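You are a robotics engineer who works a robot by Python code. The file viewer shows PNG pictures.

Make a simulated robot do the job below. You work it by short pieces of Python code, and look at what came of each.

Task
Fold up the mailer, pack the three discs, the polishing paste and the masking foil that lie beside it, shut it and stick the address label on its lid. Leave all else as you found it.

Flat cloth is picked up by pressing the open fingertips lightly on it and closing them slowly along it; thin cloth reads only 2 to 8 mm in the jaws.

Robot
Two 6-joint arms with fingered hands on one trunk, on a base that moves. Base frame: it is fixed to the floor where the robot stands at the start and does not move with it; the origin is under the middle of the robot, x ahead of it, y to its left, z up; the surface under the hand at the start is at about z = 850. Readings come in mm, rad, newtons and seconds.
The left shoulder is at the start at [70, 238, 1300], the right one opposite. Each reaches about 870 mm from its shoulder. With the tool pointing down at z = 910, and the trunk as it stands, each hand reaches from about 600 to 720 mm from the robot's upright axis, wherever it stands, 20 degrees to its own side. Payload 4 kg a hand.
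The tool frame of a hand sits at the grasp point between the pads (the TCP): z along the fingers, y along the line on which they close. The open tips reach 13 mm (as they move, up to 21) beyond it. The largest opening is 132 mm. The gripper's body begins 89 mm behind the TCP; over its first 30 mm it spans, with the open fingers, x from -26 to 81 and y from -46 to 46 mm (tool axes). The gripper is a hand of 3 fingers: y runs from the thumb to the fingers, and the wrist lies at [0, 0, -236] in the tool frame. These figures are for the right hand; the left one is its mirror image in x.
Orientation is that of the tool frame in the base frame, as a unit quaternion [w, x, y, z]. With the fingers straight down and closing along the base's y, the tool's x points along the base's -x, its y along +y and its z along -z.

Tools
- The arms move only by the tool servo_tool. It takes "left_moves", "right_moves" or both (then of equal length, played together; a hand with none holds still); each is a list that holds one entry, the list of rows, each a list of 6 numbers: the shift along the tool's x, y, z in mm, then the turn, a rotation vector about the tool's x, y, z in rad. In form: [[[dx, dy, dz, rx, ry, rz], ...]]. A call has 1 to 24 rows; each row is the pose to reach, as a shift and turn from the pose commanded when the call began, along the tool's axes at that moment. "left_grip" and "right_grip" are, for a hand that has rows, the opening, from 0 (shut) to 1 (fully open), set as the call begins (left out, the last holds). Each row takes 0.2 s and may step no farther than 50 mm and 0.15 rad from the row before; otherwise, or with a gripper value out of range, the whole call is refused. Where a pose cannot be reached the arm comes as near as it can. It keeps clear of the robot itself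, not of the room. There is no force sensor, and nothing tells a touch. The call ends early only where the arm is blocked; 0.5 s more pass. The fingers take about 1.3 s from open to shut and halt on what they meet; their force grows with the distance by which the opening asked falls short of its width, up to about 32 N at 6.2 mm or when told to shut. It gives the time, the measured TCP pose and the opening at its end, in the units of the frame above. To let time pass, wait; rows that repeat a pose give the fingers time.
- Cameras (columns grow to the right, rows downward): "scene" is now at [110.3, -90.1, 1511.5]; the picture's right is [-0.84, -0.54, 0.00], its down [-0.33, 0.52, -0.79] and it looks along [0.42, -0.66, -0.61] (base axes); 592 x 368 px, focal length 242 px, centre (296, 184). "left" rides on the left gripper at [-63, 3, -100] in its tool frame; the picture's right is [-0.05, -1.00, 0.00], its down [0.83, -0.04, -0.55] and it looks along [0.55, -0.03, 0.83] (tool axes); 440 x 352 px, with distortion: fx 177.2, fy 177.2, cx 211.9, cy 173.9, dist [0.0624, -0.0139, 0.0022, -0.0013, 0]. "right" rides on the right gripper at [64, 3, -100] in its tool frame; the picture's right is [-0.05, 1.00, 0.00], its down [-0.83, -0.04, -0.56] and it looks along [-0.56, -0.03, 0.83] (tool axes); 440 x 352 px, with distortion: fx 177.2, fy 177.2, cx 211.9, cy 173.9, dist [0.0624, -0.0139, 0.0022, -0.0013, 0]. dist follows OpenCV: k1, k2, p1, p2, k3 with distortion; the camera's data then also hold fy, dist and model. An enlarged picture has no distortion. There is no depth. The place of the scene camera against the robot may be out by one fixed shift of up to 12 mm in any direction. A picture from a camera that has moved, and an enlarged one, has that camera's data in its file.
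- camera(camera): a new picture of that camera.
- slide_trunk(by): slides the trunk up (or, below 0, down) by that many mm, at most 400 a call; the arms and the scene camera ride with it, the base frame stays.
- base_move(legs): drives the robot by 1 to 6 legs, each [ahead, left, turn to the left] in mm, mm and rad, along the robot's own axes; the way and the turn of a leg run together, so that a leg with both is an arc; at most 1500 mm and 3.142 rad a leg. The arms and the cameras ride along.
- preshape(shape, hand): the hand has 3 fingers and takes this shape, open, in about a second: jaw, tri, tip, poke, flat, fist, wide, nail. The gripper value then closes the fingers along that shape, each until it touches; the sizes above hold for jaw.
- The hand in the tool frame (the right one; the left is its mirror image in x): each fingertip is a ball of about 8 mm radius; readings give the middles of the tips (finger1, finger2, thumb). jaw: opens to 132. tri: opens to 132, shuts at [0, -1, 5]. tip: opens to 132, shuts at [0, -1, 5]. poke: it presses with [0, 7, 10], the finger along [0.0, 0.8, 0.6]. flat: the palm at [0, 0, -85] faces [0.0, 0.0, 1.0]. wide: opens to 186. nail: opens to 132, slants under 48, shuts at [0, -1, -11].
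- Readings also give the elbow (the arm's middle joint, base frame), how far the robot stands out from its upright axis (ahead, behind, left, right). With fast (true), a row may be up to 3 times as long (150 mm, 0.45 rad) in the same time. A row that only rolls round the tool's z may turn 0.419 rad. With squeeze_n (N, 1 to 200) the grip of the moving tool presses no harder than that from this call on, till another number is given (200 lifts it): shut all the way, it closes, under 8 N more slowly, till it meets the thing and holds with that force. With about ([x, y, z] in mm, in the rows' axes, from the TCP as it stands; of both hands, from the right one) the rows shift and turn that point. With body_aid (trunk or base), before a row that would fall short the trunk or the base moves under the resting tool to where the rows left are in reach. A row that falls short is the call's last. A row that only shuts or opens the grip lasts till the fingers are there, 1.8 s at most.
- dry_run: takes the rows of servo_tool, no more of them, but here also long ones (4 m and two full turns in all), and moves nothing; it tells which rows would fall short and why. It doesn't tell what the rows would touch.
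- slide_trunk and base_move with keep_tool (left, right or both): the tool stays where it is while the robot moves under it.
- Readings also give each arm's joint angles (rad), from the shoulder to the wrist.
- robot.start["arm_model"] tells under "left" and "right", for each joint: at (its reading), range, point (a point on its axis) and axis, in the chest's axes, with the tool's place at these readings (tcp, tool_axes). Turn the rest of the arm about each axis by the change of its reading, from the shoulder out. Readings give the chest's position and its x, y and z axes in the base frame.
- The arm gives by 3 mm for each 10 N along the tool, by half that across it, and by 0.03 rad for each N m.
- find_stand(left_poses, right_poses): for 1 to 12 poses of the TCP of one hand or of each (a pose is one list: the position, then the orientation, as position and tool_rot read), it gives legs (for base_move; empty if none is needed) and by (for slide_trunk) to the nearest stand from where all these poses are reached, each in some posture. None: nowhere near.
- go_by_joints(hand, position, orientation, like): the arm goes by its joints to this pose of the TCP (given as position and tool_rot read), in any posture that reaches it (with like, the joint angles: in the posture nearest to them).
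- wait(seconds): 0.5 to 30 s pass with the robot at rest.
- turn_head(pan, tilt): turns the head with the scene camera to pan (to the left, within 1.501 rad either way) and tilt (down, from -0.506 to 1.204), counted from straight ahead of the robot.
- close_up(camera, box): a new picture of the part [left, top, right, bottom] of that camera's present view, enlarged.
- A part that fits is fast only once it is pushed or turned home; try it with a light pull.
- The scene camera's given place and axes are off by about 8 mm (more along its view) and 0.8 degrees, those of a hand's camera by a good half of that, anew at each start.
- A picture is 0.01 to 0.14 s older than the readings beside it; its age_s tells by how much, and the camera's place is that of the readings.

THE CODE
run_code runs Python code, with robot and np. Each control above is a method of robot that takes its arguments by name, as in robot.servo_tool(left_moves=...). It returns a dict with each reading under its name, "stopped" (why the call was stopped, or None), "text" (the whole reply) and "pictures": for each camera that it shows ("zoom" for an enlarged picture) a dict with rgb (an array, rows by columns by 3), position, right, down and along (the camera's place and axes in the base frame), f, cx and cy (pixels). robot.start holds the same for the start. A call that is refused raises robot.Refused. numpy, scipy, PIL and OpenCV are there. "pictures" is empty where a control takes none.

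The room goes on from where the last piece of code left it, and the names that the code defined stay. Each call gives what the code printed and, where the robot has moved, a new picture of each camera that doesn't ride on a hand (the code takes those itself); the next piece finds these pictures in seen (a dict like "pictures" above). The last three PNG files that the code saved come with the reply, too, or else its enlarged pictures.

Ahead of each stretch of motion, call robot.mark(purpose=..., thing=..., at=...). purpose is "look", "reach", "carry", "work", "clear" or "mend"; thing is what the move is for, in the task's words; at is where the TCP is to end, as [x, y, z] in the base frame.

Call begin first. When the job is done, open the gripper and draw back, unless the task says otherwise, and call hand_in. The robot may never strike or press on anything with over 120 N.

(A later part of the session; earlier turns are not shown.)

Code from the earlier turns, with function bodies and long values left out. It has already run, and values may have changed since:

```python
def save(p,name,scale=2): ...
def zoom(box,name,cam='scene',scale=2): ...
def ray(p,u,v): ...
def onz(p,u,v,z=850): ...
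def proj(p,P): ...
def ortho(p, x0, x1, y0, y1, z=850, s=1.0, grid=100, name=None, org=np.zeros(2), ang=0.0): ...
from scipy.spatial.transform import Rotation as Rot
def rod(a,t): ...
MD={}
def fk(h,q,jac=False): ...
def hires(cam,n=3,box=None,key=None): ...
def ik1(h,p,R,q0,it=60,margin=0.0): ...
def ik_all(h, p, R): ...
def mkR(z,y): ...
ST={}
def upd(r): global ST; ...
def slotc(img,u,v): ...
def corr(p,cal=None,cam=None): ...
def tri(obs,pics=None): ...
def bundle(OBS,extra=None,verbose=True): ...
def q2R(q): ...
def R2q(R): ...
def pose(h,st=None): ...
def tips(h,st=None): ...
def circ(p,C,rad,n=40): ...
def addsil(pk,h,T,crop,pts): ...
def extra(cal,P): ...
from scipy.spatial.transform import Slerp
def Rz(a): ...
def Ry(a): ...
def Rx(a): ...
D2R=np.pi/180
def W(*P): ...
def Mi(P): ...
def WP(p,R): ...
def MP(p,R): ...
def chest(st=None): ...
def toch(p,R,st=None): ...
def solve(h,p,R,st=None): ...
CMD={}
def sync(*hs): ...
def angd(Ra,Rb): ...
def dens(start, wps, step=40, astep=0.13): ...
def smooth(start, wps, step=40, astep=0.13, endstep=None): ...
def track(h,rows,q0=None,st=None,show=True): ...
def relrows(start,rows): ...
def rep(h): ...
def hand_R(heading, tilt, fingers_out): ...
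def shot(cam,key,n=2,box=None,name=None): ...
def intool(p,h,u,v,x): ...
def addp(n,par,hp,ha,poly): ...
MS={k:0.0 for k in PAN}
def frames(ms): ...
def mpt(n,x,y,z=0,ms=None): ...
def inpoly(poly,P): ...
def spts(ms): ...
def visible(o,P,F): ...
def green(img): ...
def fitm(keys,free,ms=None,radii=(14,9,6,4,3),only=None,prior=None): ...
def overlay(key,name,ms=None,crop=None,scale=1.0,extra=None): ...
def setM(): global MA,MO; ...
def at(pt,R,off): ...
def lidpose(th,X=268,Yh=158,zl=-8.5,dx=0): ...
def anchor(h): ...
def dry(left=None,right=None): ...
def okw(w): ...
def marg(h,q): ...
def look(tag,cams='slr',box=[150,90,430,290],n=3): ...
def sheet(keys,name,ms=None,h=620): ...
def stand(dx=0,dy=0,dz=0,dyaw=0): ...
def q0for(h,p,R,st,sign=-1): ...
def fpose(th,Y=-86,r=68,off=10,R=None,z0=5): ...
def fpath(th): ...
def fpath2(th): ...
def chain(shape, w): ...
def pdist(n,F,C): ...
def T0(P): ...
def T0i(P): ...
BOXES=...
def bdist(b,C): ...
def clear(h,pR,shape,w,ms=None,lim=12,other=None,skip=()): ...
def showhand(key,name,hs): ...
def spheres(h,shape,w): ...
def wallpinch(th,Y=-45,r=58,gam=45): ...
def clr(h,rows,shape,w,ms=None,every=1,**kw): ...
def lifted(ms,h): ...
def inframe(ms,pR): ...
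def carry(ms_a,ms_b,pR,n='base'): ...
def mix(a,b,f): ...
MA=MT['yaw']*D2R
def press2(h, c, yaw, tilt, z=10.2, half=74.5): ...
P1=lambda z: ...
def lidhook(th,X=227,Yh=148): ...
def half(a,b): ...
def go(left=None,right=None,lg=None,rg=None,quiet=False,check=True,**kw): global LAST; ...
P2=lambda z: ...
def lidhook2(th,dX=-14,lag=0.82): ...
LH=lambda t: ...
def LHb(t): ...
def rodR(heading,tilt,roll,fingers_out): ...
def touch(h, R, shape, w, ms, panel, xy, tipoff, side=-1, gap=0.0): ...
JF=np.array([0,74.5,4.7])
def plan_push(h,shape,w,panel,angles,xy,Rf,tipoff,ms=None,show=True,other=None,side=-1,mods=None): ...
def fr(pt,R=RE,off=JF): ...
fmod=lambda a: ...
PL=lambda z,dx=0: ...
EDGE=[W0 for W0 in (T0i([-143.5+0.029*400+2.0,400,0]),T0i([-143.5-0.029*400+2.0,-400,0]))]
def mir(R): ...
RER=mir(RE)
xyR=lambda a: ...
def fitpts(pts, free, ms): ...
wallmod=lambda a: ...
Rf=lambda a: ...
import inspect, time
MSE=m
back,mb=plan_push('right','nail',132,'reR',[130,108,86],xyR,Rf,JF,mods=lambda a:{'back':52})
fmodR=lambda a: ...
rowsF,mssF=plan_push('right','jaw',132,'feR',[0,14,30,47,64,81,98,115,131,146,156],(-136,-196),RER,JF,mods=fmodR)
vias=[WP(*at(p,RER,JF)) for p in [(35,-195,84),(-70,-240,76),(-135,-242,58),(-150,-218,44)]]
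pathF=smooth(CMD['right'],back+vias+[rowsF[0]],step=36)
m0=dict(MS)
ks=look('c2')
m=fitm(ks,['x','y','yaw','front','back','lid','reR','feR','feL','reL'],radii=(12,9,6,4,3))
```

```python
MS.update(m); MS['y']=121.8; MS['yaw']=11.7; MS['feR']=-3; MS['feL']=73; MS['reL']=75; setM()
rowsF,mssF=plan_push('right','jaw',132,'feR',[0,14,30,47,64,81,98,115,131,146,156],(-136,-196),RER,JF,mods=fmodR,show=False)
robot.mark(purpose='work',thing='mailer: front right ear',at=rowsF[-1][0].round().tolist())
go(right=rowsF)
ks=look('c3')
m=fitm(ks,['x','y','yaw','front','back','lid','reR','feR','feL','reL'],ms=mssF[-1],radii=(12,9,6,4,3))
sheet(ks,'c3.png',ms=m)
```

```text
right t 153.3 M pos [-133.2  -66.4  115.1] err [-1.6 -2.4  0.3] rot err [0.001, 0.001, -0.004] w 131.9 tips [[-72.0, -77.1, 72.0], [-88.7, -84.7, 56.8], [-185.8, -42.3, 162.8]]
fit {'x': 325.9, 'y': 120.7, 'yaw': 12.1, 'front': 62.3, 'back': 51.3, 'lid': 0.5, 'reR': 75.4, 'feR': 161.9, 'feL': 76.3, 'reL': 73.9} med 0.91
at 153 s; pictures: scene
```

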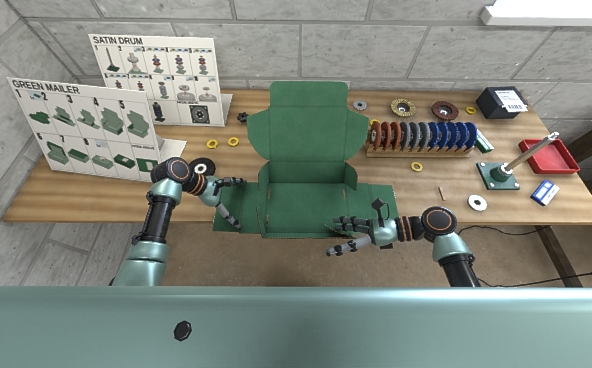

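View /workdir/runs/start0/c3.png

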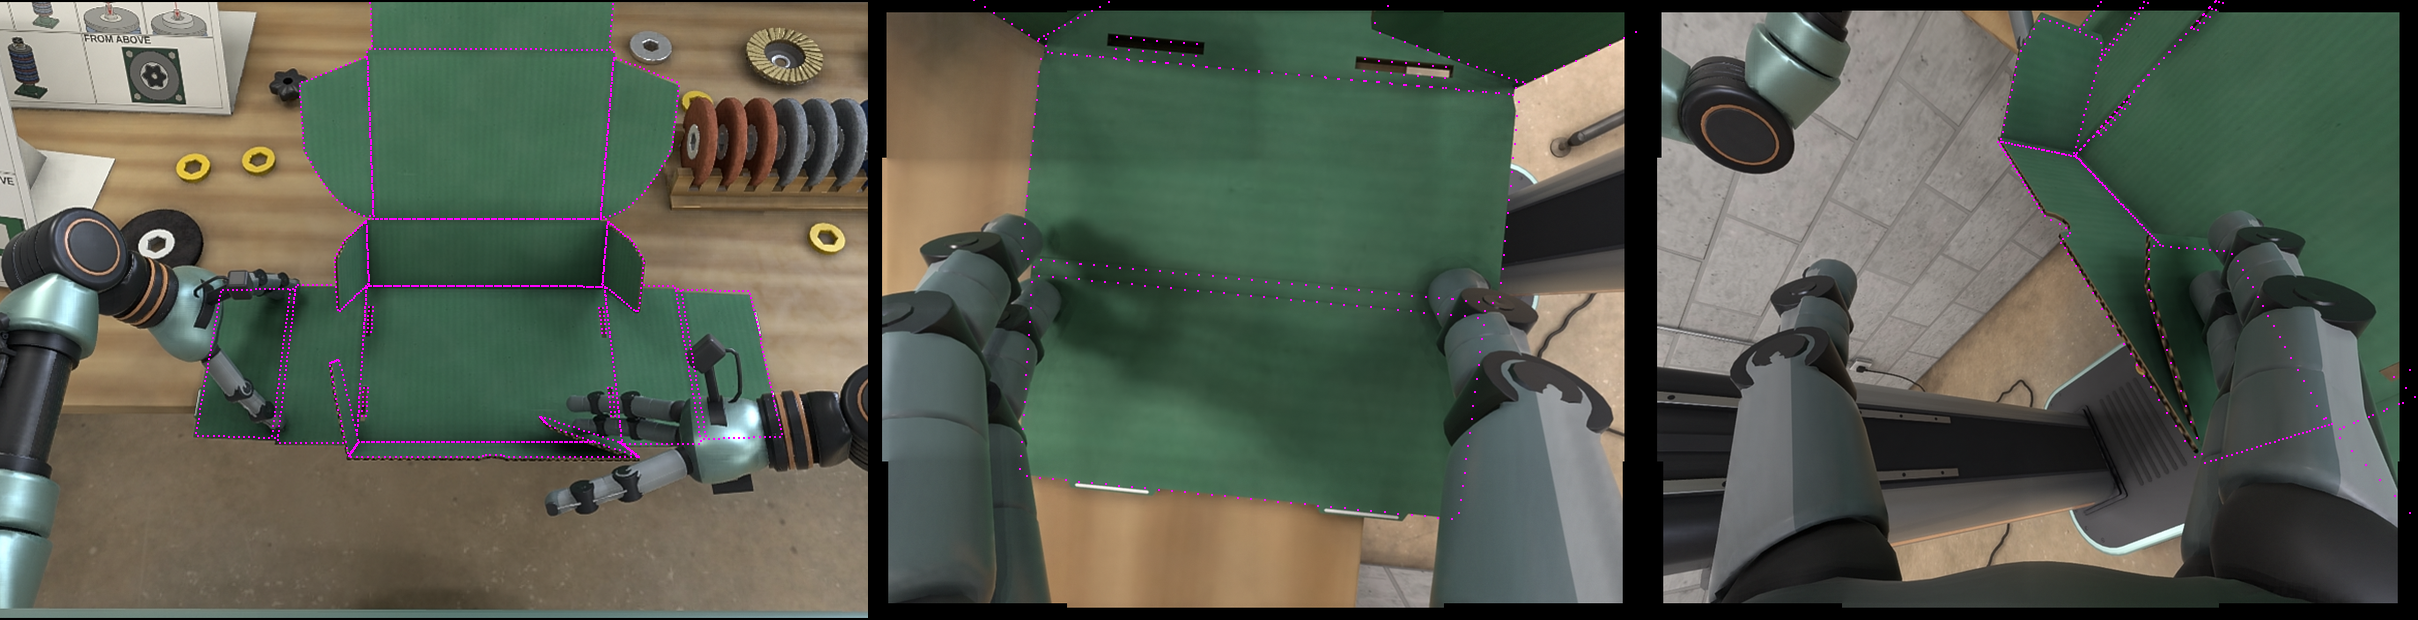

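```python
MS.update(m); setM()
gl=[n for n,v in globals().items() if not inspect.isfunction(v) and not inspect.ismodule(v) and not n.startswith('_')]
print(gl)
for sh,w in [('nail',0),('nail',20),('nail',40),('jaw',0),('jaw',20),('jaw',60),('jaw',132)]: print(sh,w,np.round(chain(sh,w),1).tolist())
```

```text
['robot', 'seen', 'c', 'r', 'p', 'S0', 'R0', 'L0', 'Z0', 'box', 'z', 'S1', 'za', 'zb', 'zc', 'S2', 'zp', 'tiles', 'b', 'corn', 'H', 'Hm', 'g', 'uv', 'out', 't', 'u', 'v', 'm', 'im', 'Rot', 'AM', 'MD', 'h', 'ax', 'n', 'Rt', 'IDX', 'J', 'pts', 'z1', 'z2', 'z3', 'PICS', 't0', 'q', 'Rdown', 'zs', 'zt', 'x', 'row', 'y', 'R', 'sol', 'ms', 'ST', 'k', 'zz', 'zz2', 'OBS', 'pk', 'CAL', 'PT', 'ims', 'd', 'col', 'T', 'W_', 'i', 'SIL', 'S_', 'C0', 'dy', 'ang', 'MO', 'MA', 'Slerp', 'ZT', 'D2R', 'CMD', 'hd', 'tl', 'Rhold_R', 'pR', 'p_', 'R_', 'like', 'RL', 'pL', 'rowsL', 'rowsR', 'LAST', 'nm', 'zl', 'zr', 'PAN', 'sn', 's', 'ear', 'SLOTS', 'MS', 'SAMP', 'poly', 'a', 'L', 'SN', 'SP', 'SD', 'SI', 'ks', 'e1', 'e2', 'THUMB', 'HOOKF', 'HOOKT', 'rows', 'Q', 'th', 'RH', 'RLh', 'A', 'lo', 'hi', 'mid', 'qs', 'pM', 'RM_', 'wps', 'c_', 'st', 'Y', 'RF', 'RLhold', 'pl', 'Rl', 'm7', 'F', 't_', 'best', 'a0', 'm9', 'm6', 'kk', 'M0', 'BOXES', 'PINCH', 'p1', 'R1', 'MT', 'ths', 'mss', 'RL0', 'before', 'fs', 'hs', 'GRIP0', 'startL', 'midL', 'm14', 'mb', 'mpred', 'endL', 'Ra', 'ta', 'f0', 'mb2', 'Rb', 'm16', 'TH30', 'hd_', 'pt', 'ok', 'yaw', 'p0', 'R0_', 'c1', 'r1', 'r2', 'l', 'mm', 'dX', 'lag', 'm21', 'mt', 'F2', 'X', 'wp', 'ms_', 'JF', 'JT', 'angs', 'ro', 'RE', 'rowsE', 'mssE', 'pre', 'via', 'via2', 'rowsA', 'back_rows', 'angsF', 'rowsF', 'mssF', 'preF', 'rowsB', 'EDGE', 'e', 'piv', 'dyaw', 'rL', 'rR', 'RER', 'cmdL', 'JT60', 'JF60', 'dz', 'f', 'RER2', 'sc', 'm30', 'names', 'MSE', 'back', 'Rw', 'vias',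 'pathF', 'm0']
nail 0 [[33.0, -98.0], [48.5, -49.0], [30.6, -19.0], [8.6, -11.3]]
nail 20 [[33.0, -98.0], [55.1, -49.0], [40.6, -19.0], [18.6, -11.3]]
nail 40 [[33.0, -98.0], [61.7, -49.0], [50.6, -19.0], [28.6, -11.3]]
jaw 0 [[33.0, -98.0], [42.0, -47.0], [20.0, -17.0], [0.0, 4.5]]
jaw 20 [[33.0, -98.0], [44.0, -47.0], [27.3, -17.0], [18.5, 4.5]]
jaw 60 [[33.0, -98.0], [47.9, -47.0], [41.8, -17.0], [38.5, 4.5]]
jaw 132 [[33.0, -98.0], [55.0, -47.0], [68.0, -17.0], [74.5, 4.5]]
at 153 s; pictures: none, as the robot has not moved
```

```python
backF,mbF=plan_push('right','jaw',132,'feR',[140,118],(-136,-196),RER,JF,mods=lambda a:{'front':63})
mN=dict(MS); mN['feR']=80
nud,mnud=plan_push('right','jaw',132,'front',[62,72,82,90],(-148,-45),RER,JF,ms=mN)
def RP(p,R=RER,off=JF): return WP(*at(p,R,off))
vias=[RP((-62,-108,112)),RP((-105,-92,122)),RP((-150,-70,95)),RP((-148,-52,55))]
pathN=smooth(CMD['right'],backF+vias+[nud[0]],step=32)
for p in pathN: print(Mi(p[0]+p[1]@JF).round(),end=' ')
print()
clr('right',pathN,'jaw',132,mN,lim=12,other=(CMD['left'],'nail',132))
Q,e=track('right',pathN+nud[1:])
```

```text
140 f2tip 16 [-63.0, -92.0, 67.0] []
   118 f2tip 12 [-55.0, -111.0, 71.0] []
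    62 f1m 24 [-139.0, -45.0, 41.0] []
    72 f1d 20 [-128.0, -45.0, 50.0] []
    82 f1tip 19 [-117.0, -45.0, 56.0] []
    90 f1tip 18 [-108.0, -45.0, 60.0] []
[-60. -95.  68.] [ -56. -111.   82.] [ -61. -108.  110.] [-85. -99. 120.] [-112.  -89.  121.] [-137.  -79.  111.] [-150.  -68.   91.] [-149.  -57.   64.] [-139.  -45.   41.] 
  0 [(-8.0, 'f2m', 'feR')]
  1 [(-8.7, 'f2m', 'feR')]
  7 [(4.1, 'f1tip', 'front')]
  8 [(0.4, 'f1m', 'front')]
right rows 12 err 0.0 min margin 0.34 at 8 [-0.49  0.2   0.    1.9   1.38 -1.45  0.66] max step 0.10 end [-0.4   0.2   0.    1.91  1.38 -1.48  0.74]
at 153 s; pictures: none, as the robot has not moved
```

```python
robot.mark(purpose='work',thing='mailer: front wall',at=nud[-1][0].round().tolist())
go(right=pathN+nud[1:])
ks=look('c4')
m=fitm(ks,['x','y','yaw','front','back','lid','reR','feR','feL','reL'],ms=mnud[-1],radii=(12,9,6,4,3))
sheet(ks,'c4.png',ms=m)
```

```text
right t 156.2 M pos [-161.9  -32.4  110.5] err [-0.8 -2.8  0.2] rot err [0.001, 0.003, 0.001] w 131.3 tips [[-102.4, -44.1, 68.2], [-117.5, -50.6, 52.2], [-214.5, -8.5, 158.3]]
fit {'x': 325.7, 'y': 120.7, 'yaw': 11.9, 'front': 90.4, 'back': 50.6, 'lid': -1.9, 'reR': 75.6, 'feR': 82.3, 'feL': 76.4, 'reL': 73.6} med 0.99
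at 156 s; pictures: scene
```

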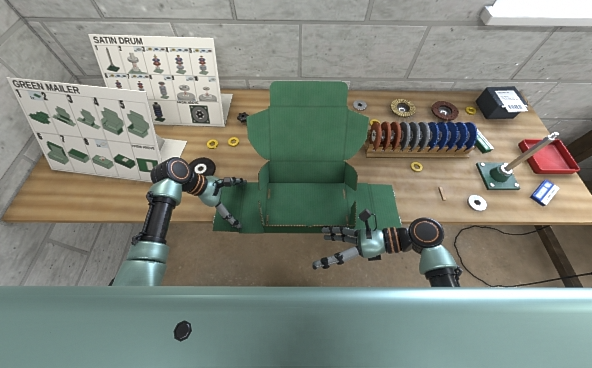

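View /workdir/runs/start0/c4.png

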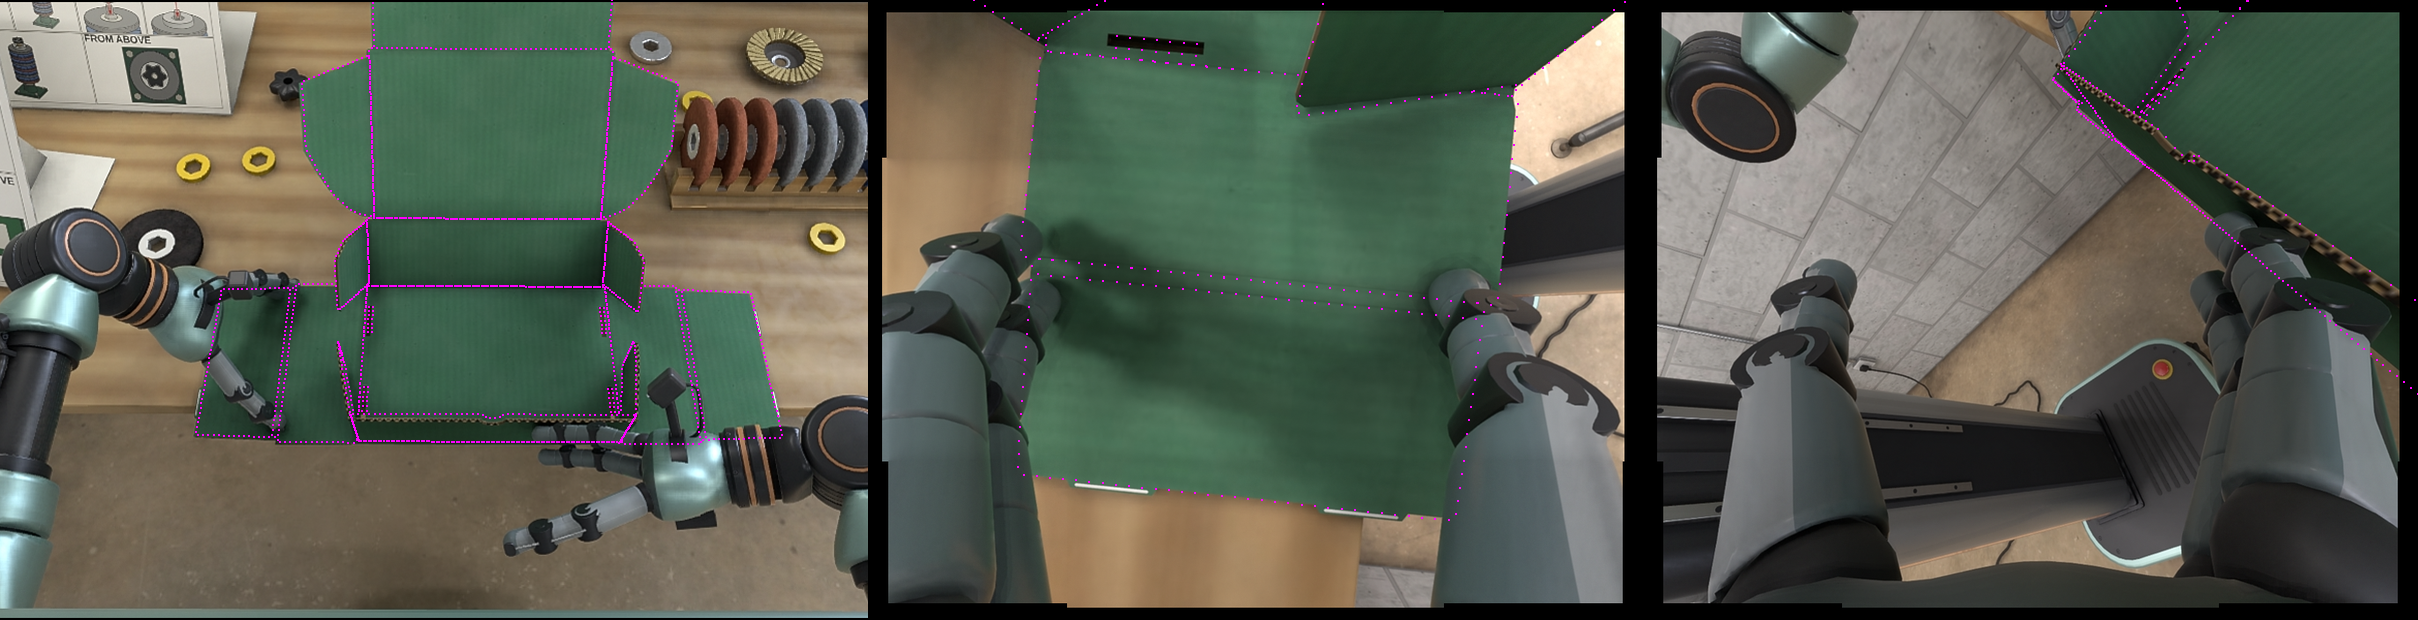

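```python
MS.update(m); MS['front']=74; MS['lid']=0; setM()
JP=np.array([0,0,4.5])
def earpinch(h,ms,wd,r=55,d=62,up=0):
    n='reL' if h=='left' else 'reR'; sg=1 if h=='left' else -1
    Rp,tp=frames(ms)[n]; wd=np.array(wd,float); wd=np.r_[wd[:2],np.sqrt(1-wd[0]**2-wd[1]**2)]
    z=-Rz(MA)@wd; R=mkR(z,Rp[:,2]); sk=np.degrees(np.arcsin(z@Rp[:,2]))
    return (Rp@np.array([90+r,sg*(131+d),-0.5])+tp-R@JP-z*up,R),sk
for e in (120,135,150):
  for wd in [(-0.1,0.6),(-0.05,0.6),(0,0.6),(-0.1,0.55),(-0.05,0.55),(0,0.66)]:
    mm=dict(MS); mm['back']=91.5; mm['reL']=e
    pR,sk=earpinch('left',mm,wd)
    s=solve('left',*pR); s=[x for x in s if x[1][5]<0]
    print(e,wd,'skew %.0f'%sk,Mi(pR[0]).round(),s[0][0],s[0][1].round(2),clear('left',pR,'jaw',3,mm,lim=20,skip=('reL',))[:3])
print(ST['left_joint angles'])
```

```text
120 (-0.1, 0.6) skew 34 [ 34. 103.  59.] 0.05 [ 0.13 -0.09  0.    1.56  0.55 -1.57 -0.93] [(5.4, 'blk', 'duL'), (13.6, 'f2m', 'lid'), (19.3, 'thm', 'feL')]
120 (-0.05, 0.6) skew 32 [ 34. 103.  59.] 0.06 [ 0.17 -0.08  0.    1.51  0.56 -1.61 -0.91] [(0.0, 'blk', 'duL'), (10.2, 'f2m', 'lid')]
120 (0, 0.6) skew 31 [ 35. 103.  59.] 0.06 [ 0.21 -0.08  0.    1.47  0.56 -1.65 -0.88] [(-4.4, 'blk', 'duL'), (6.9, 'f2m', 'lid'), (18.5, 'f2m', 'back')]
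120 (-0.1, 0.55) skew 31 [ 34. 103.  59.] 0.02 [ 0.13 -0.12  0.    1.58  0.46 -1.59 -0.94] [(3.1, 'blk', 'duL'), (14.0, 'f2m', 'lid')]
120 (-0.05, 0.55) skew 29 [ 34. 103.  59.] 0.02 [ 0.17 -0.12  0.    1.53  0.46 -1.63 -0.92] [(-3.2, 'blk', 'duL'), (10.6, 'f2m', 'lid')]
120 (0, 0.66) skew 34 [ 35. 103.  59.] 0.1 [ 0.21 -0.04  0.    1.43  0.68 -1.62 -0.87] [(0.2, 'palm', 'duL'), (6.2, 'f2m', 'lid'), (17.7, 'f2m', 'back')]
135 (-0.1, 0.6) skew 29 [44. 90. 59.] 0.02 [ 0.16 -0.12  0.    1.52  0.52 -1.55 -0.65] [(-2.9, 'f2m', 'lid'), (1.7, 'f2p', 'duL'), (9.1, 'f2m', 'back')]
135 (-0.05, 0.6) skew 26 [44. 90. 59.] 0.02 [ 0.2  -0.12  0.    1.47  0.53 -1.6  -0.63] [(-5.9, 'f2m', 'lid'), (-3.8, 'blk', 'duL'), (6.9, 'f2m', 'back')]
135 (0, 0.6) skew 24 [44. 90. 59.] 0.03 [ 0.24 -0.11  0.    1.42  0.54 -1.63 -0.62] [(-9.5, 'wrist', 'duL'), (-8.7, 'f2m', 'lid'), (4.8, 'f2m', 'back')]
135 (-0.1, 0.55) skew 26 [44. 90. 59.] -0.02 [ 0.16 -0.16  0.    1.54  0.43 -1.58 -0.66] [(-2.6, 'f2m', 'lid'), (0.6, 'blk', 'duL'), (9.7, 'f2m', 'back')]
135 (-0.05, 0.55) skew 24 [44. 90. 59.] -0.01 [ 0.2  -0.15  0.    1.49  0.43 -1.62 -0.64] [(-5.6, 'blk', 'duL'), (-5.6, 'f2m', 'lid'), (7.5, 'f2m', 'back')]
135 (0, 0.66) skew 27 [44. 90. 59.] 0.07 [ 0.24 -0.07  0.    1.39  0.65 -1.61 -0.61] [(-11.3, 'palm', 'duL'), (-9.1, 'f2m', 'lid'), (3.7, 'f2m', 'back')]
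150 (-0.1, 0.6) skew 22 [57. 80. 59.] -0.0 [ 0.2  -0.14  0.    1.46  0.5  -1.54 -0.39] [(-11.9, 'f2p', 'duL'), (-11.0, 'f2p', 'lid'), (-5.1, 'f2m', 'back')]
150 (-0.05, 0.6) skew 19 [57. 80. 59.] 0.0 [ 0.24 -0.14  0.    1.41  0.51 -1.58 -0.38] [(-16.7, 'palm', 'duL'), (-11.5, 'f1m', 'lid'), (-7.1, 'f2m', 'back')]
150 (0, 0.6) skew 16 [57. 80. 59.] 0.01 [ 0.28 -0.13  0.    1.36  0.52 -1.61 -0.38] [(-23.3, 'palm', 'duL'), (-11.7, 'f1p', 'lid'), (-9.1, 'f2m', 'back')]
150 (-0.1, 0.55) skew 20 [57. 80. 60.] -0.03 [ 0.2  -0.17  0.    1.48  0.41 -1.56 -0.4 ] [(-11.5, 'f2p', 'lid'), (-10.3, 'f2p', 'duL'), (-4.0, 'f2m', 'back')]
150 (-0.05, 0.55) skew 17 [57. 80. 60.] -0.03 [ 0.24 -0.17  0.    1.43  0.42 -1.6  -0.39] [(-15.5, 'palm', 'duL'), (-11.1, 'f1m', 'lid'), (-6.0, 'f2m', 'back')]
150 (0, 0.66) skew 18 [57. 81. 59.] 0.05 [ 0.28 -0.09  0.    1.33  0.63 -1.59 -0.38] [(-24.9, 'palm', 'duL'), (-11.5, 'f1p', 'lid'), (-10.2, 'f2m', 'back')]
[0.061, 0.201, 0.0, 1.524, 0.784, -1.531, 0.026]
at 156 s; pictures: none, as the robot has not moved
```

```python
c,A=chest(); print(Mi(c).round(), np.degrees(np.arctan2(A[1,0],A[0,0])), A.round(3))
st1=stand(dy=-(Mi(c)[1]))
for e in (112,120,128):
  for wd in [(-0.2,0.42),(-0.15,0.42),(-0.1,0.42),(-0.15,0.47),(-0.1,0.47)]:
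    mm=dict(MS); mm['back']=91.5; mm['reL']=e
    pR,sk=earpinch('left',mm,wd,r=52,d=68)
    s=solve('left',*pR,st=st1); s=[x for x in s if x[1][5]<0]
    print(e,wd,'skew %.0f'%sk,Mi(pR[0]).round(),s[0][0],s[0][1].round(2),clear('left',pR,'jaw',3,mm,lim=20,skip=('reL',))[:3])
print(EDGE)
for P in [(-52,-300,0),(-52,-400,0),(-52,-130,0)]: print(T0(W(P)).round(1) if True else 0)
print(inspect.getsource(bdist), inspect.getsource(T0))
```

```text
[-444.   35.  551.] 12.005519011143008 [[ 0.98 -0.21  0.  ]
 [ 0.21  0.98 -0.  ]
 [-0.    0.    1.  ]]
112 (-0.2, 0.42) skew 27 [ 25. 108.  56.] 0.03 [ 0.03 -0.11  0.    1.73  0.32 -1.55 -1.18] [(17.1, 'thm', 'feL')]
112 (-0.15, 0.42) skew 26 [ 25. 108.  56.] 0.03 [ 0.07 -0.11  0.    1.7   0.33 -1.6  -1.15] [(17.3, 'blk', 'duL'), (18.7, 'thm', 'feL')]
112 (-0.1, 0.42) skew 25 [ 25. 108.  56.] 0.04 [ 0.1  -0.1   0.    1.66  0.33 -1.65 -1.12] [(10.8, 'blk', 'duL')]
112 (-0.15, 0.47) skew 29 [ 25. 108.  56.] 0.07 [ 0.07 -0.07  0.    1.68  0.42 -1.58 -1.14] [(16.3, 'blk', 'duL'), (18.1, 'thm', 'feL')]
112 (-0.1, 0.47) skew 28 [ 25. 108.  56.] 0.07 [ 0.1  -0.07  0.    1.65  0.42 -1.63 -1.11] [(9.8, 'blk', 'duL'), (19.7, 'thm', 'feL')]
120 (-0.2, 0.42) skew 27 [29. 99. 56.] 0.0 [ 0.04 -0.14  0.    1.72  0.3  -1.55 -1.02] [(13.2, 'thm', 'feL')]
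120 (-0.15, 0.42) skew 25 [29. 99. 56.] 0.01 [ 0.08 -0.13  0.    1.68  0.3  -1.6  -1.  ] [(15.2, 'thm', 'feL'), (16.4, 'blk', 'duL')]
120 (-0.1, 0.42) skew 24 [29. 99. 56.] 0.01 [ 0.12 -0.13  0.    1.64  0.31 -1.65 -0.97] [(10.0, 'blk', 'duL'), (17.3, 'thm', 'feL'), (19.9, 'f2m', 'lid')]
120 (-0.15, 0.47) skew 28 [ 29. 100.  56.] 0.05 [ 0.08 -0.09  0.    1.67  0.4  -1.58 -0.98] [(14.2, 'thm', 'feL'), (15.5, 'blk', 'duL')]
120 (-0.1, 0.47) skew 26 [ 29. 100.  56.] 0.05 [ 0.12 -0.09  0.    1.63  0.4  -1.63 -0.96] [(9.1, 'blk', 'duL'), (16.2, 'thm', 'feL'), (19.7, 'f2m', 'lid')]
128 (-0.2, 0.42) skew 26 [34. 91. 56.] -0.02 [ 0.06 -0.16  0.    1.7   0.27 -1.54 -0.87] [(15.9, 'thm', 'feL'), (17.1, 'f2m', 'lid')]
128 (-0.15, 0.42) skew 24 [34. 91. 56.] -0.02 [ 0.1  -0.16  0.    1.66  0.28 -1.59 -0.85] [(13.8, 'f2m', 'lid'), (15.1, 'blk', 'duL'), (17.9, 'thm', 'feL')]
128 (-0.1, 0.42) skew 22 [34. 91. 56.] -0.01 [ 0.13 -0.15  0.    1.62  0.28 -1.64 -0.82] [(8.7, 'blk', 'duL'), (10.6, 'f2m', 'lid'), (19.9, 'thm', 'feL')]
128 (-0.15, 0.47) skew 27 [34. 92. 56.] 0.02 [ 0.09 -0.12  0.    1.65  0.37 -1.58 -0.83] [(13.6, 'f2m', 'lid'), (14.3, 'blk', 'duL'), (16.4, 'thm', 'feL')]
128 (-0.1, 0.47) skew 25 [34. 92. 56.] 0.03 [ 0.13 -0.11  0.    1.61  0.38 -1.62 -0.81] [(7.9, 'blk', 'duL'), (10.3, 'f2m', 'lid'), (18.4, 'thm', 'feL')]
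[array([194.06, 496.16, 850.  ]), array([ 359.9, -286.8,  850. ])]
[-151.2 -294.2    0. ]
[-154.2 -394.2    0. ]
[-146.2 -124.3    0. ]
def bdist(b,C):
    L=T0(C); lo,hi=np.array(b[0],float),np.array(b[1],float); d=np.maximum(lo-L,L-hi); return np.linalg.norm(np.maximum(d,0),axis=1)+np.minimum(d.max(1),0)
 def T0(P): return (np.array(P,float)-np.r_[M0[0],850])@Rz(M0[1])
at 156 s; pictures: none, as the robot has not moved
```

```python
BOXES['table']=([-152,-930,-30],[480,1100,0])
def JFw(w): return np.array([0,w/2+8.5,4.6])
def JTw(w): return np.array([0,-w/2-8.5,4.3])
def sidepose(h,ms,a,phi,X,r,hd,tau,w,gap=0):
    s='R' if h=='right' else 'L'; sg=-1 if h=='right' else 1
    mm=dict(ms); mm['ou'+s]=a; mm['ri'+s]=phi/2; mm['in'+s]=phi/2
    if a>60:
        for k in ('fe','re'): mm[k+s]=max(mm[k+s],a)
    R=Rz(MA)@hand_R(-sg*hd,tau,False)
    pR,who,d=touch(h,R,'jaw',w,mm,'in'+s,(X,sg*(219+r)),JFw(w),-1,gap)
    return pR,mm,who,d
MH=dict(MS); MH['back']=91.5; MH['reL']=120
holdL,sk=earpinch('left',MH,(-0.14,0.44),r=52,d=68)
KEY=[(0,0,-77,56,72,66),(8,0,-77,56,72,66),(20,0,-77,56,74,66),(34,0,-75,54,77,65),(48,0,-55,52,80,64),(62,0,-30,50,83,63),(76,0,-10,50,85,62),(90,0,0,50,86,60),
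     (90,22,0,48,87,54),(90,45,0,45,88,46),(90,68,0,40,89,37),(90,90,0,36,90,28),(90,110,0,36,90,21),(90,128,0,41,90,17),(90,142,0,50,90,15),(90,150,0,58,90,15)]
rowsS=[];mssS=[]
for k in KEY:
    pR,mm,who,d=sidepose('right',MH,*k,40); rowsS.append(pR); mssS.append(mm)
    print(k[:2],who,round(d),'F',Mi(pR[0]+pR[1]@JFw(40)).round().tolist(),'T',Mi(pR[0]+pR[1]@JTw(40)).round().tolist(),clear('right',pR,'jaw',40,mm,lim=10,other=(holdL,'jaw',3),skip=('inR',))[:3])
s=[x for x in solve('right',*rowsS[0],st=st1) if x[1][5]<0]; print(s[0])
Q,e=track('right',rowsS,q0=s[0][1],st=st1); print(Q.round(2))
```

```text
(0, 0) f2m 31 F [-77.0, -275.0, -30.0] T [-84.0, -297.0, -82.0] [(4.0, 'f2tip', 'table')]
(8, 0) f2m 24 F [-77.0, -277.0, -3.0] T [-84.0, -299.0, -55.0] [(4.1, 'f2tip', 'table')]
(20, 0) f2d 17 F [-77.0, -272.0, 34.0] T [-83.0, -295.0, -18.0] []
(34, 0) f1m 13 F [-75.0, -257.0, 69.0] T [-80.0, -280.0, 17.0] []
(48, 0) f1tip 11 F [-55.0, -234.0, 96.0] T [-59.0, -259.0, 45.0] []
(62, 0) f1tip 11 F [-30.0, -207.0, 116.0] T [-33.0, -233.0, 65.0] []
(76, 0) f1tip 10 F [-10.0, -177.0, 131.0] T [-12.0, -204.0, 80.0] []
(90, 0) f1tip 10 F [0.0, -144.0, 137.0] T [-2.0, -173.0, 88.0] []
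(90, 22) f1tip 10 F [0.0, -124.0, 135.0] T [-2.0, -158.0, 90.0] []
(90, 45) f1tip 10 F [-0.0, -107.0, 126.0] T [-1.0, -146.0, 85.0] [(3.3, 'thtip', 'ouR'), (3.3, 'thtip', 'riR')]
(90, 68) f1tip 9 F [-0.0, -97.0, 110.0] T [-1.0, -142.0, 76.0] [(-1.1, 'thtip', 'ouR'), (0.6, 'thtip', 'riR')]
(90, 90) f1tip 9 F [-0.0, -93.0, 95.0] T [-0.0, -144.0, 69.0] [(0.2, 'thtip', 'ouR'), (6.1, 'thtip', 'reR'), (6.6, 'thd', 'riR')]
(90, 110) thtip 44 F [-0.0, -80.0, 114.0] T [-0.0, -133.0, 94.0] [(-0.1, 'thtip', 'riR'), (2.9, 'thtip', 'ouR')]
(90, 128) thtip 56 F [-0.0, -61.0, 103.0] T [0.0, -116.0, 87.0] [(2.3, 'thd', 'riR'), (8.8, 'thd', 'ouR')]
(90, 142) thtip 62 F [0.0, -48.0, 82.0] T [0.0, -103.0, 68.0] [(2.1, 'thm', 'riR'), (8.4, 'thm', 'ouR')]
(90, 150) thm 68 F [0.0, -39.0, 67.0] T [0.0, -94.0, 53.0] [(0.3, 'thm', 'riR'), (6.1, 'thm', 'ouR')]
(np.float64(0.6), array([ 0.02,  0.47,  0.  ,  0.72,  1.8 , -1.41, -2.28]))
right rows 16 err 0.0 min margin -0.20 at 15 [ 0.11 -0.34  0.    1.68 -0.08 -1.78 -1.55] max step 0.27 end [ 0.11 -0.34  0.    1.68 -0.08 -1.78 -1.55]
[[ 0.02  0.47  0.    0.72  1.8  -1.41 -2.28]
 [-0.08  0.51  0.    0.93  1.84 -1.37 -2.16]
 [-0.16  0.57  0.    1.14  1.87 -1.35 -2.04]
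 [-0.21  0.62  0.    1.33  1.85 -1.34 -1.91]
 [-0.16  0.6   0.    1.43  1.77 -1.37 -1.78]
 [-0.06  0.54  0.    1.46  1.66 -1.44 -1.68]
 [ 0.01  0.46  0.    1.48  1.54 -1.5  -1.6 ]
 [ 0.05  0.37  0.    1.53  1.42 -1.53 -1.53]
 [ 0.06  0.3   0.    1.62  1.24 -1.58 -1.44]
 [ 0.08  0.2   0.    1.68  1.01 -1.66 -1.39]
 [ 0.1   0.1   0.    1.72  0.76 -1.75 -1.39]
 [ 0.11 -0.01  0.    1.74  0.49 -1.82 -1.44]
 [ 0.13 -0.16  0.    1.81  0.23 -1.93 -1.47]
 [ 0.13 -0.27  0.    1.78  0.03 -1.9  -1.53]
 [ 0.11 -0.33  0.    1.72 -0.07 -1.83 -1.55]
 [ 0.11 -0.34  0.    1.68 -0.08 -1.78 -1.55]]
at 156 s; pictures: none, as the robot has not moved
```

```python
pl,Rl=CMD['left']; pr,Rr=CMD['right']
up=np.array([0,0,1.]); ex=Rz(MA)@[1,0,0]; ey=Rz(MA)@[0,1,0]
rowsL=[(pl+up*8,Rl),(pl+up*35+ey*6,Rl),(pl+up*70+ey*22,Rl),(pl+up*95+ey*36,Rl)]
rowsR=[(pr-ex*12,Rr),(pr-ex*28-ey*10,Rr),(pr-ex*38-ey*42,Rr),(pr-ex*42-ey*80,Rr)]
clr('left',rowsL[1:],'nail',132,lim=10); clr('right',rowsR[1:],'nail',132,lim=10)
robot.mark(purpose='clear',thing='mailer',at=rowsL[-1][0].round().tolist())
go(left=rowsL,right=rowsR)
robot.mark(purpose='reach',thing='mailer: right side wall',at=rowsS[0][0].round().tolist())
upd(robot.preshape(shape='jaw',hand='left')); upd(robot.preshape(shape='jaw',hand='right'))
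r=upd(robot.base_move(legs=[[0,-32,0]])); print(r['text'][:300])
upd(robot.wait(seconds=0.5)); anchor('left'); anchor('right'); rep('left'); rep('right')
print(Mi(chest()[0]).round())
ks=look('c5')
m=fitm(ks,['x','y','yaw','front','back','lid','reR','feR','feL','reL'],radii=(12,9,6,4,3))
sheet(ks,'c5.png',ms=m)
```

```text
0 [(8.0, 'f1d', 'front')]
left t 158.1 M pos [  2.  254.  106.3] err [-2.7  0.7 -1.1] rot err [0.001, -0.009, 0.001] w 131.6 tips [[76.8, 245.6, 110.6], [76.6, 265.3, 97.3], [-72.6, 248.2, 101.4]]
right t 158.1 M pos [-202.7 -112.8  109.4] err [ 0.1 -2.6 -0.9] rot err [0.001, 0.003, 0.001] w 131.6 tips [[-141.8, -123.5, 66.6], [-158.2, -130.8, 51.1], [-255.4, -89.1, 157.2]]
t: 161.3
left_position: [281.8, 336.4, 957.9]
left_tool_rot: [0.236, 0.588, 0.757, -0.162]
left_width: 131.6
left_shape: jaw
left_fingertips: [[-11.3, 74.3, 5.0], [12.5, 74.7, 5.4], [-0.3, -75.0, 3.3]]
left_joint angles: [0.066, 0.384, 0.0, 1.763, 0.972, -1.682, 0.22]
left_elbow: [-66.6, 407.4, 1104
left t 161.9 M pos [  1.6 222.7 108.4] err [0. 0. 0.] rot err [0.0, 0.0, 0.0] w 131.6 tips [[76.3, 214.2, 112.7], [76.1, 233.9, 99.4], [-73.1, 216.9, 103.5]]
right t 161.9 M pos [-203.1 -144.3  108.1] err [0. 0. 0.] rot err [0.0, 0.0, 0.0] w 131.6 tips [[-142.1, -155.1, 65.4], [-158.5, -162.3, 49.8], [-255.9, -120.5, 155.8]]
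[-442.    4.  550.]
fit {'x': 325.7, 'y': 121.5, 'yaw': 12.6, 'front': 74.8, 'back': 52.2, 'lid': -0.4, 'reR': 74.5, 'feR': 81.1, 'feL': 76.5, 'reL': 74.8} med 0.62
at 162 s; pictures: scene
```

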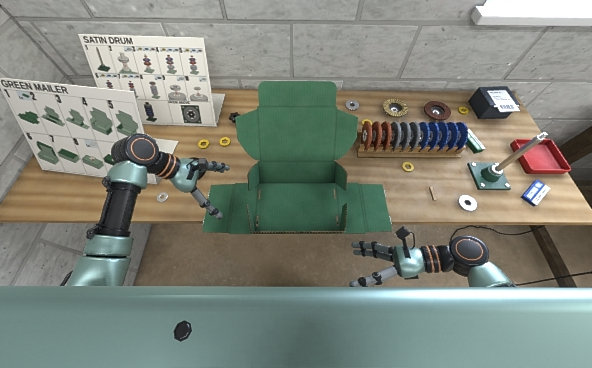

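View /workdir/runs/start0/c5.png

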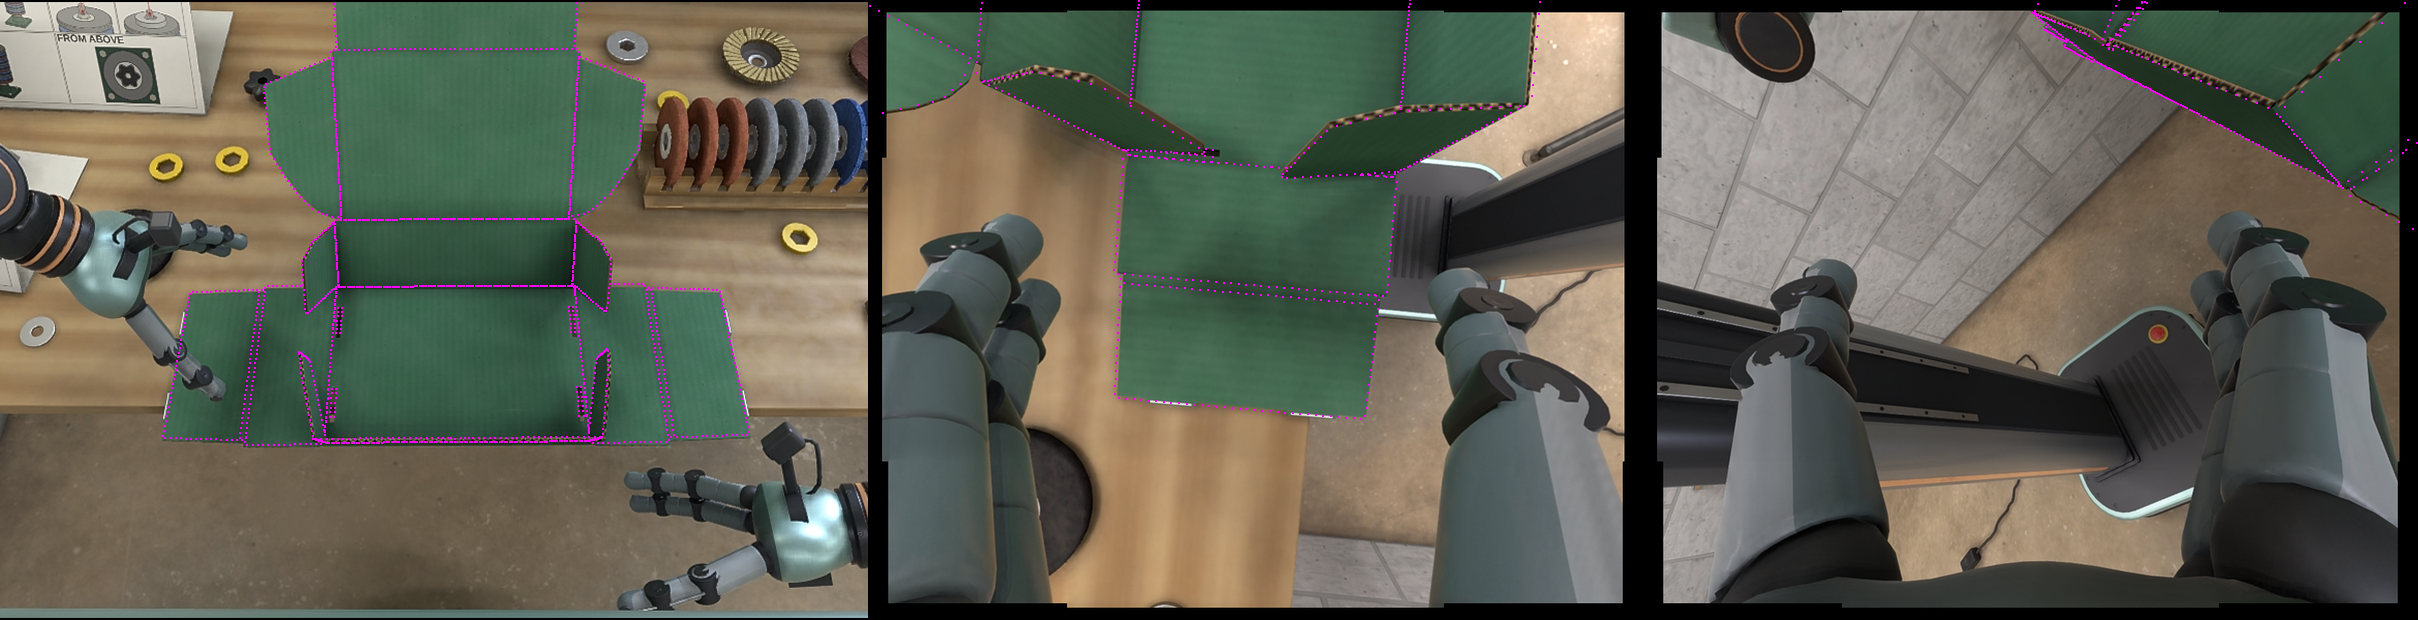

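```python
MS.update(m); setM()
def holdrows(ms,n=8,e1=120,b1=91.0):
    rows=[];mss=[]
    for f in np.linspace(0,1,n+1):
        mm=dict(ms); mm['back']=ms['back']+(b1-ms['back'])*min(1,f*1.15); mm['reL']=ms['reL']+(e1-ms['reL'])*f**1.5
        g=min(1,f*1.15); wd=np.array([0.27,0.27])*(1-g)+np.array([-0.14,0.44])*g; wd[1]=0.27+0.17*f**1.5
        pR,sk=earpinch('left',mm,wd,r=54,d=62); rows.append(pR); mss.append(mm)
        print(round(mm['back']),round(mm['reL']),'skew %.0f'%sk,Mi(pR[0]).round(),clear('left',pR,'jaw',3,mm,lim=18,skip=('reL',))[:3])
    return rows,mss
rowsH,mssH=holdrows(MS)
p,R=rowsH[0]; preL=(p-R[:,2]*42,R)
print(clear('left',preL,'jaw',26,MS,lim=25), clear('left',rowsH[0],'jaw',26,MS,lim=25))
appL=smooth(CMD['left'],[(W(45,195,140),Slerp([0,1],Rot.from_matrix([CMD['left'][1],R]))(0.6).as_matrix()),preL],step=14,astep=0.11)
print(len(appL)); clr('left',appL,'jaw',100,lim=14)
Q,e=track('left',appL+rowsH)
# right
KEY0=(0,0,-79,62,72,66)
p0R,mm,who,d=sidepose('right',MS,*KEY0,40,gap=5); print(who,d,Mi(p0R[0]+p0R[1]@JFw(40)).round())
preR=(p0R[0]-ex*42-ey*6,p0R[1])
appR=smooth(CMD['right'],[(W(-170,-250,20),Slerp([0,1],Rot.from_matrix([CMD['right'][1],p0R[1]]))(0.7).as_matrix()),preR],step=16,astep=0.11)
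print(len(appR)); clr('right',appR,'jaw',132,lim=14); clr('right',appR+[p0R],'jaw',40,lim=14)
Q,e=track('right',appR+[p0R])
```

```text
52 75 skew 10 [ 77. 149.  85.] []
58 77 skew 11 [ 69. 147.  84.] []
63 80 skew 14 [ 60. 143.  82.] []
69 85 skew 17 [ 52. 138.  79.] []
74 91 skew 19 [ 45. 132.  75.] []
80 97 skew 22 [ 39. 125.  70.] []
86 104 skew 24 [ 34. 118.  64.] [(17.0, 'blk', 'duL')]
91 112 skew 25 [ 31. 110.  59.] [(12.1, 'blk', 'duL')]
91 120 skew 26 [ 34. 102.  59.] [(10.7, 'blk', 'duL')]
[(23.4, 'f2tip', 'reL')] [(11.8, 'f2tip', 'reL')]
17
left rows 26 err 26.8 min margin 0.00 at 7 [ 0.36  0.21  0.    1.53  0.78 -2.01 -0.61] max step 0.16 end [ 0.09 -0.12  0.    1.67  0.34 -1.61 -0.97]
f2m 31.506868572497343 [ -79. -281.  -30.]
21
  20 [(12.4, 'f2tip', 'inR')]
  21 [(2.6, 'f2tip', 'table'), (5.0, 'f2m', 'inR')]
right rows 22 err 0.0 min margin 0.55 at 4 [-0.6   0.67  0.    1.87  1.79 -1.21 -0.01] max step 0.17 end [ 0.06  0.48  0.    0.66  1.79 -1.44 -2.31]
at 162 s; pictures: none, as the robot has not moved
```

```python
print(MD['left']['rng'].round(2))
def holdrows(ms,n=8,e1=120,b1=91.0,a0=0.1,b0=0.33,show=True):
    rows=[];mss=[]
    for f in np.linspace(0,1,n+1):
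        mm=dict(ms); mm['back']=ms['back']+(b1-ms['back'])*min(1,f*1.15); mm['reL']=ms['reL']+(e1-ms['reL'])*f**1.5
        g=min(1,f*1.15); wd=[a0*(1-g)-0.15*g,b0+(0.44-b0)*f**1.5]
        pR,sk=earpinch('left',mm,wd,r=54,d=62); rows.append(pR); mss.append(mm)
        if show: print(round(mm['back']),round(mm['reL']),'skew %.0f'%sk,Mi(pR[0]).round(),clear('left',pR,'jaw',3,mm,lim=18,skip=('reL',))[:3])
    return rows,mss
for a0,b0 in [(0.2,0.36),(0.15,0.33),(0.1,0.33),(0.05,0.3)]:
    rowsH,mssH=holdrows(MS,a0=a0,b0=b0,show=False); p,R=rowsH[0]; preL=(p-R[:,2]*42,R)
    print(a0,b0,[ (x[0],x[1].round(2)) for x in solve('left',*preL) if x[1][5]<0][:1],[ (x[0],x[1].round(2)) for x in solve('left',*rowsH[0]) if x[1][5]<0][:1])
```

```text
[[-1.15  2.97]
 [-0.4   2.57]
 [ 0.    0.  ]
 [ 0.03  2.51]
 [-2.86  2.86]
 [-2.01  2.01]
 [-3.    3.  ]]
0.2 0.36 [(np.float64(0.01), array([ 0.55,  0.02,  0.  ,  1.26,  0.42, -1.99, -1.64]))] [(np.float64(0.11), array([ 0.5 , -0.02,  0.  ,  1.21,  0.38, -1.9 , -1.67]))]
0.15 0.33 [(np.float64(0.02), array([ 0.5 , -0.  ,  0.  ,  1.35,  0.37, -1.99, -1.64]))] [(np.float64(0.1), array([ 0.46, -0.04,  0.  ,  1.29,  0.32, -1.89, -1.67]))]
0.1 0.33 [(np.float64(0.04), array([ 0.46, -0.  ,  0.  ,  1.43,  0.36, -1.97, -1.64]))] [(np.float64(0.1), array([ 0.42, -0.04,  0.  ,  1.36,  0.32, -1.86, -1.67]))]
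0.05 0.3 [(np.float64(0.05), array([ 0.42, -0.03,  0.  ,  1.5 ,  0.3 , -1.95, -1.65]))] [(np.float64(0.08), array([ 0.39, -0.06,  0.  ,  1.42,  0.26, -1.84, -1.68]))]
at 162 s; pictures: none, as the robot has not moved
```

```python
rowsH,mssH=holdrows(MS,a0=0.04,b0=0.36)
p,R=rowsH[0]; preL=(p-R[:,2]*38,R)
print(clear('left',preL,'jaw',26,MS,lim=25), clear('left',rowsH[0],'jaw',26,MS,lim=25))
mid=Slerp([0,1],Rot.from_matrix([CMD['left'][1],R]))(0.5).as_matrix()
appL=smooth(CMD['left'],[(W(40,205,128),mid),preL],step=9,astep=0.085)
print(len(appL)); 
for i,pR in enumerate(appL):
    w=max(26,132-30*0.2*i); c_=clear('left',pR,'jaw',w,MS,lim=14)
    if c_: print(i,w,c_[:3])
Q,e=track('left',appL+rowsH)
print(len(appR))
```

```text
52 75 skew 12 [ 76. 149.  85.] []
58 77 skew 14 [ 68. 147.  84.] []
63 80 skew 17 [ 60. 143.  82.] []
69 85 skew 20 [ 52. 138.  78.] []
74 91 skew 23 [ 44. 132.  74.] []
80 97 skew 25 [ 38. 126.  70.] []
86 104 skew 27 [ 33. 118.  64.] []
91 112 skew 26 [ 31. 110.  59.] [(13.0, 'blk', 'duL')]
91 120 skew 27 [ 34. 102.  59.] [(12.0, 'blk', 'duL')]
[(16.8, 'f1tip', 'reL')] [(11.6, 'f1tip', 'reL')]
22
left rows 31 err 0.0 min margin 0.02 at 30 [ 0.09 -0.12  0.    1.68  0.34 -1.6  -0.98] max step 0.16 end [ 0.09 -0.12  0.    1.68  0.34 -1.6  -0.98]
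21
at 162 s; pictures: none, as the robot has not moved
```

```python
robot.mark(purpose='reach',thing='mailer: rear left ear and right side wall',at=preL[0].round().tolist())
go(left=appL,right=appR,lg=26/132,rg=40/132)
ks=look('c6')
m=fitm(ks,['x','y','yaw','front','back','lid','reR','feR','feL','reL'],radii=(9,6,4,3))
sheet(ks,'c6.png',ms=m)
print(ST['left_fingertips'],ST['right_fingertips'])
```

```text
left t 167.3 M pos [ 78.6 163.9 120.9] err [1.  0.9 0.3] rot err [-0.003, 0.002, 0.002] w 25.4 tips [[62.3, 145.0, 121.9], [86.4, 140.3, 124.1], [82.8, 182.8, 109.3]]
right t 167.3 M pos [-124.3 -300.9  -51. ] err [1.7 0.6 3.5] rot err [-0.002, -0.0, -0.004] w 39.0 tips [[-131.5, -282.1, -27.9], [-108.3, -289.4, -27.5], [-126.6, -308.4, -79.6]]
fit {'x': 324.2, 'y': 119.7, 'yaw': 12.3, 'front': 76.6, 'back': 50.2, 'lid': 1.5, 'reR': 75.7, 'feR': 82.5, 'feL': 76.7, 'reL': 75.5} med 0.98
[[-12.1, 20.9, 6.6], [12.5, 21.1, 5.3], [-0.1, -22.2, 3.8]] [[12.7, 27.5, 4.8], [-11.6, 27.9, 4.9], [-0.1, -29.3, 4.5]]
at 167 s; pictures: scene
```

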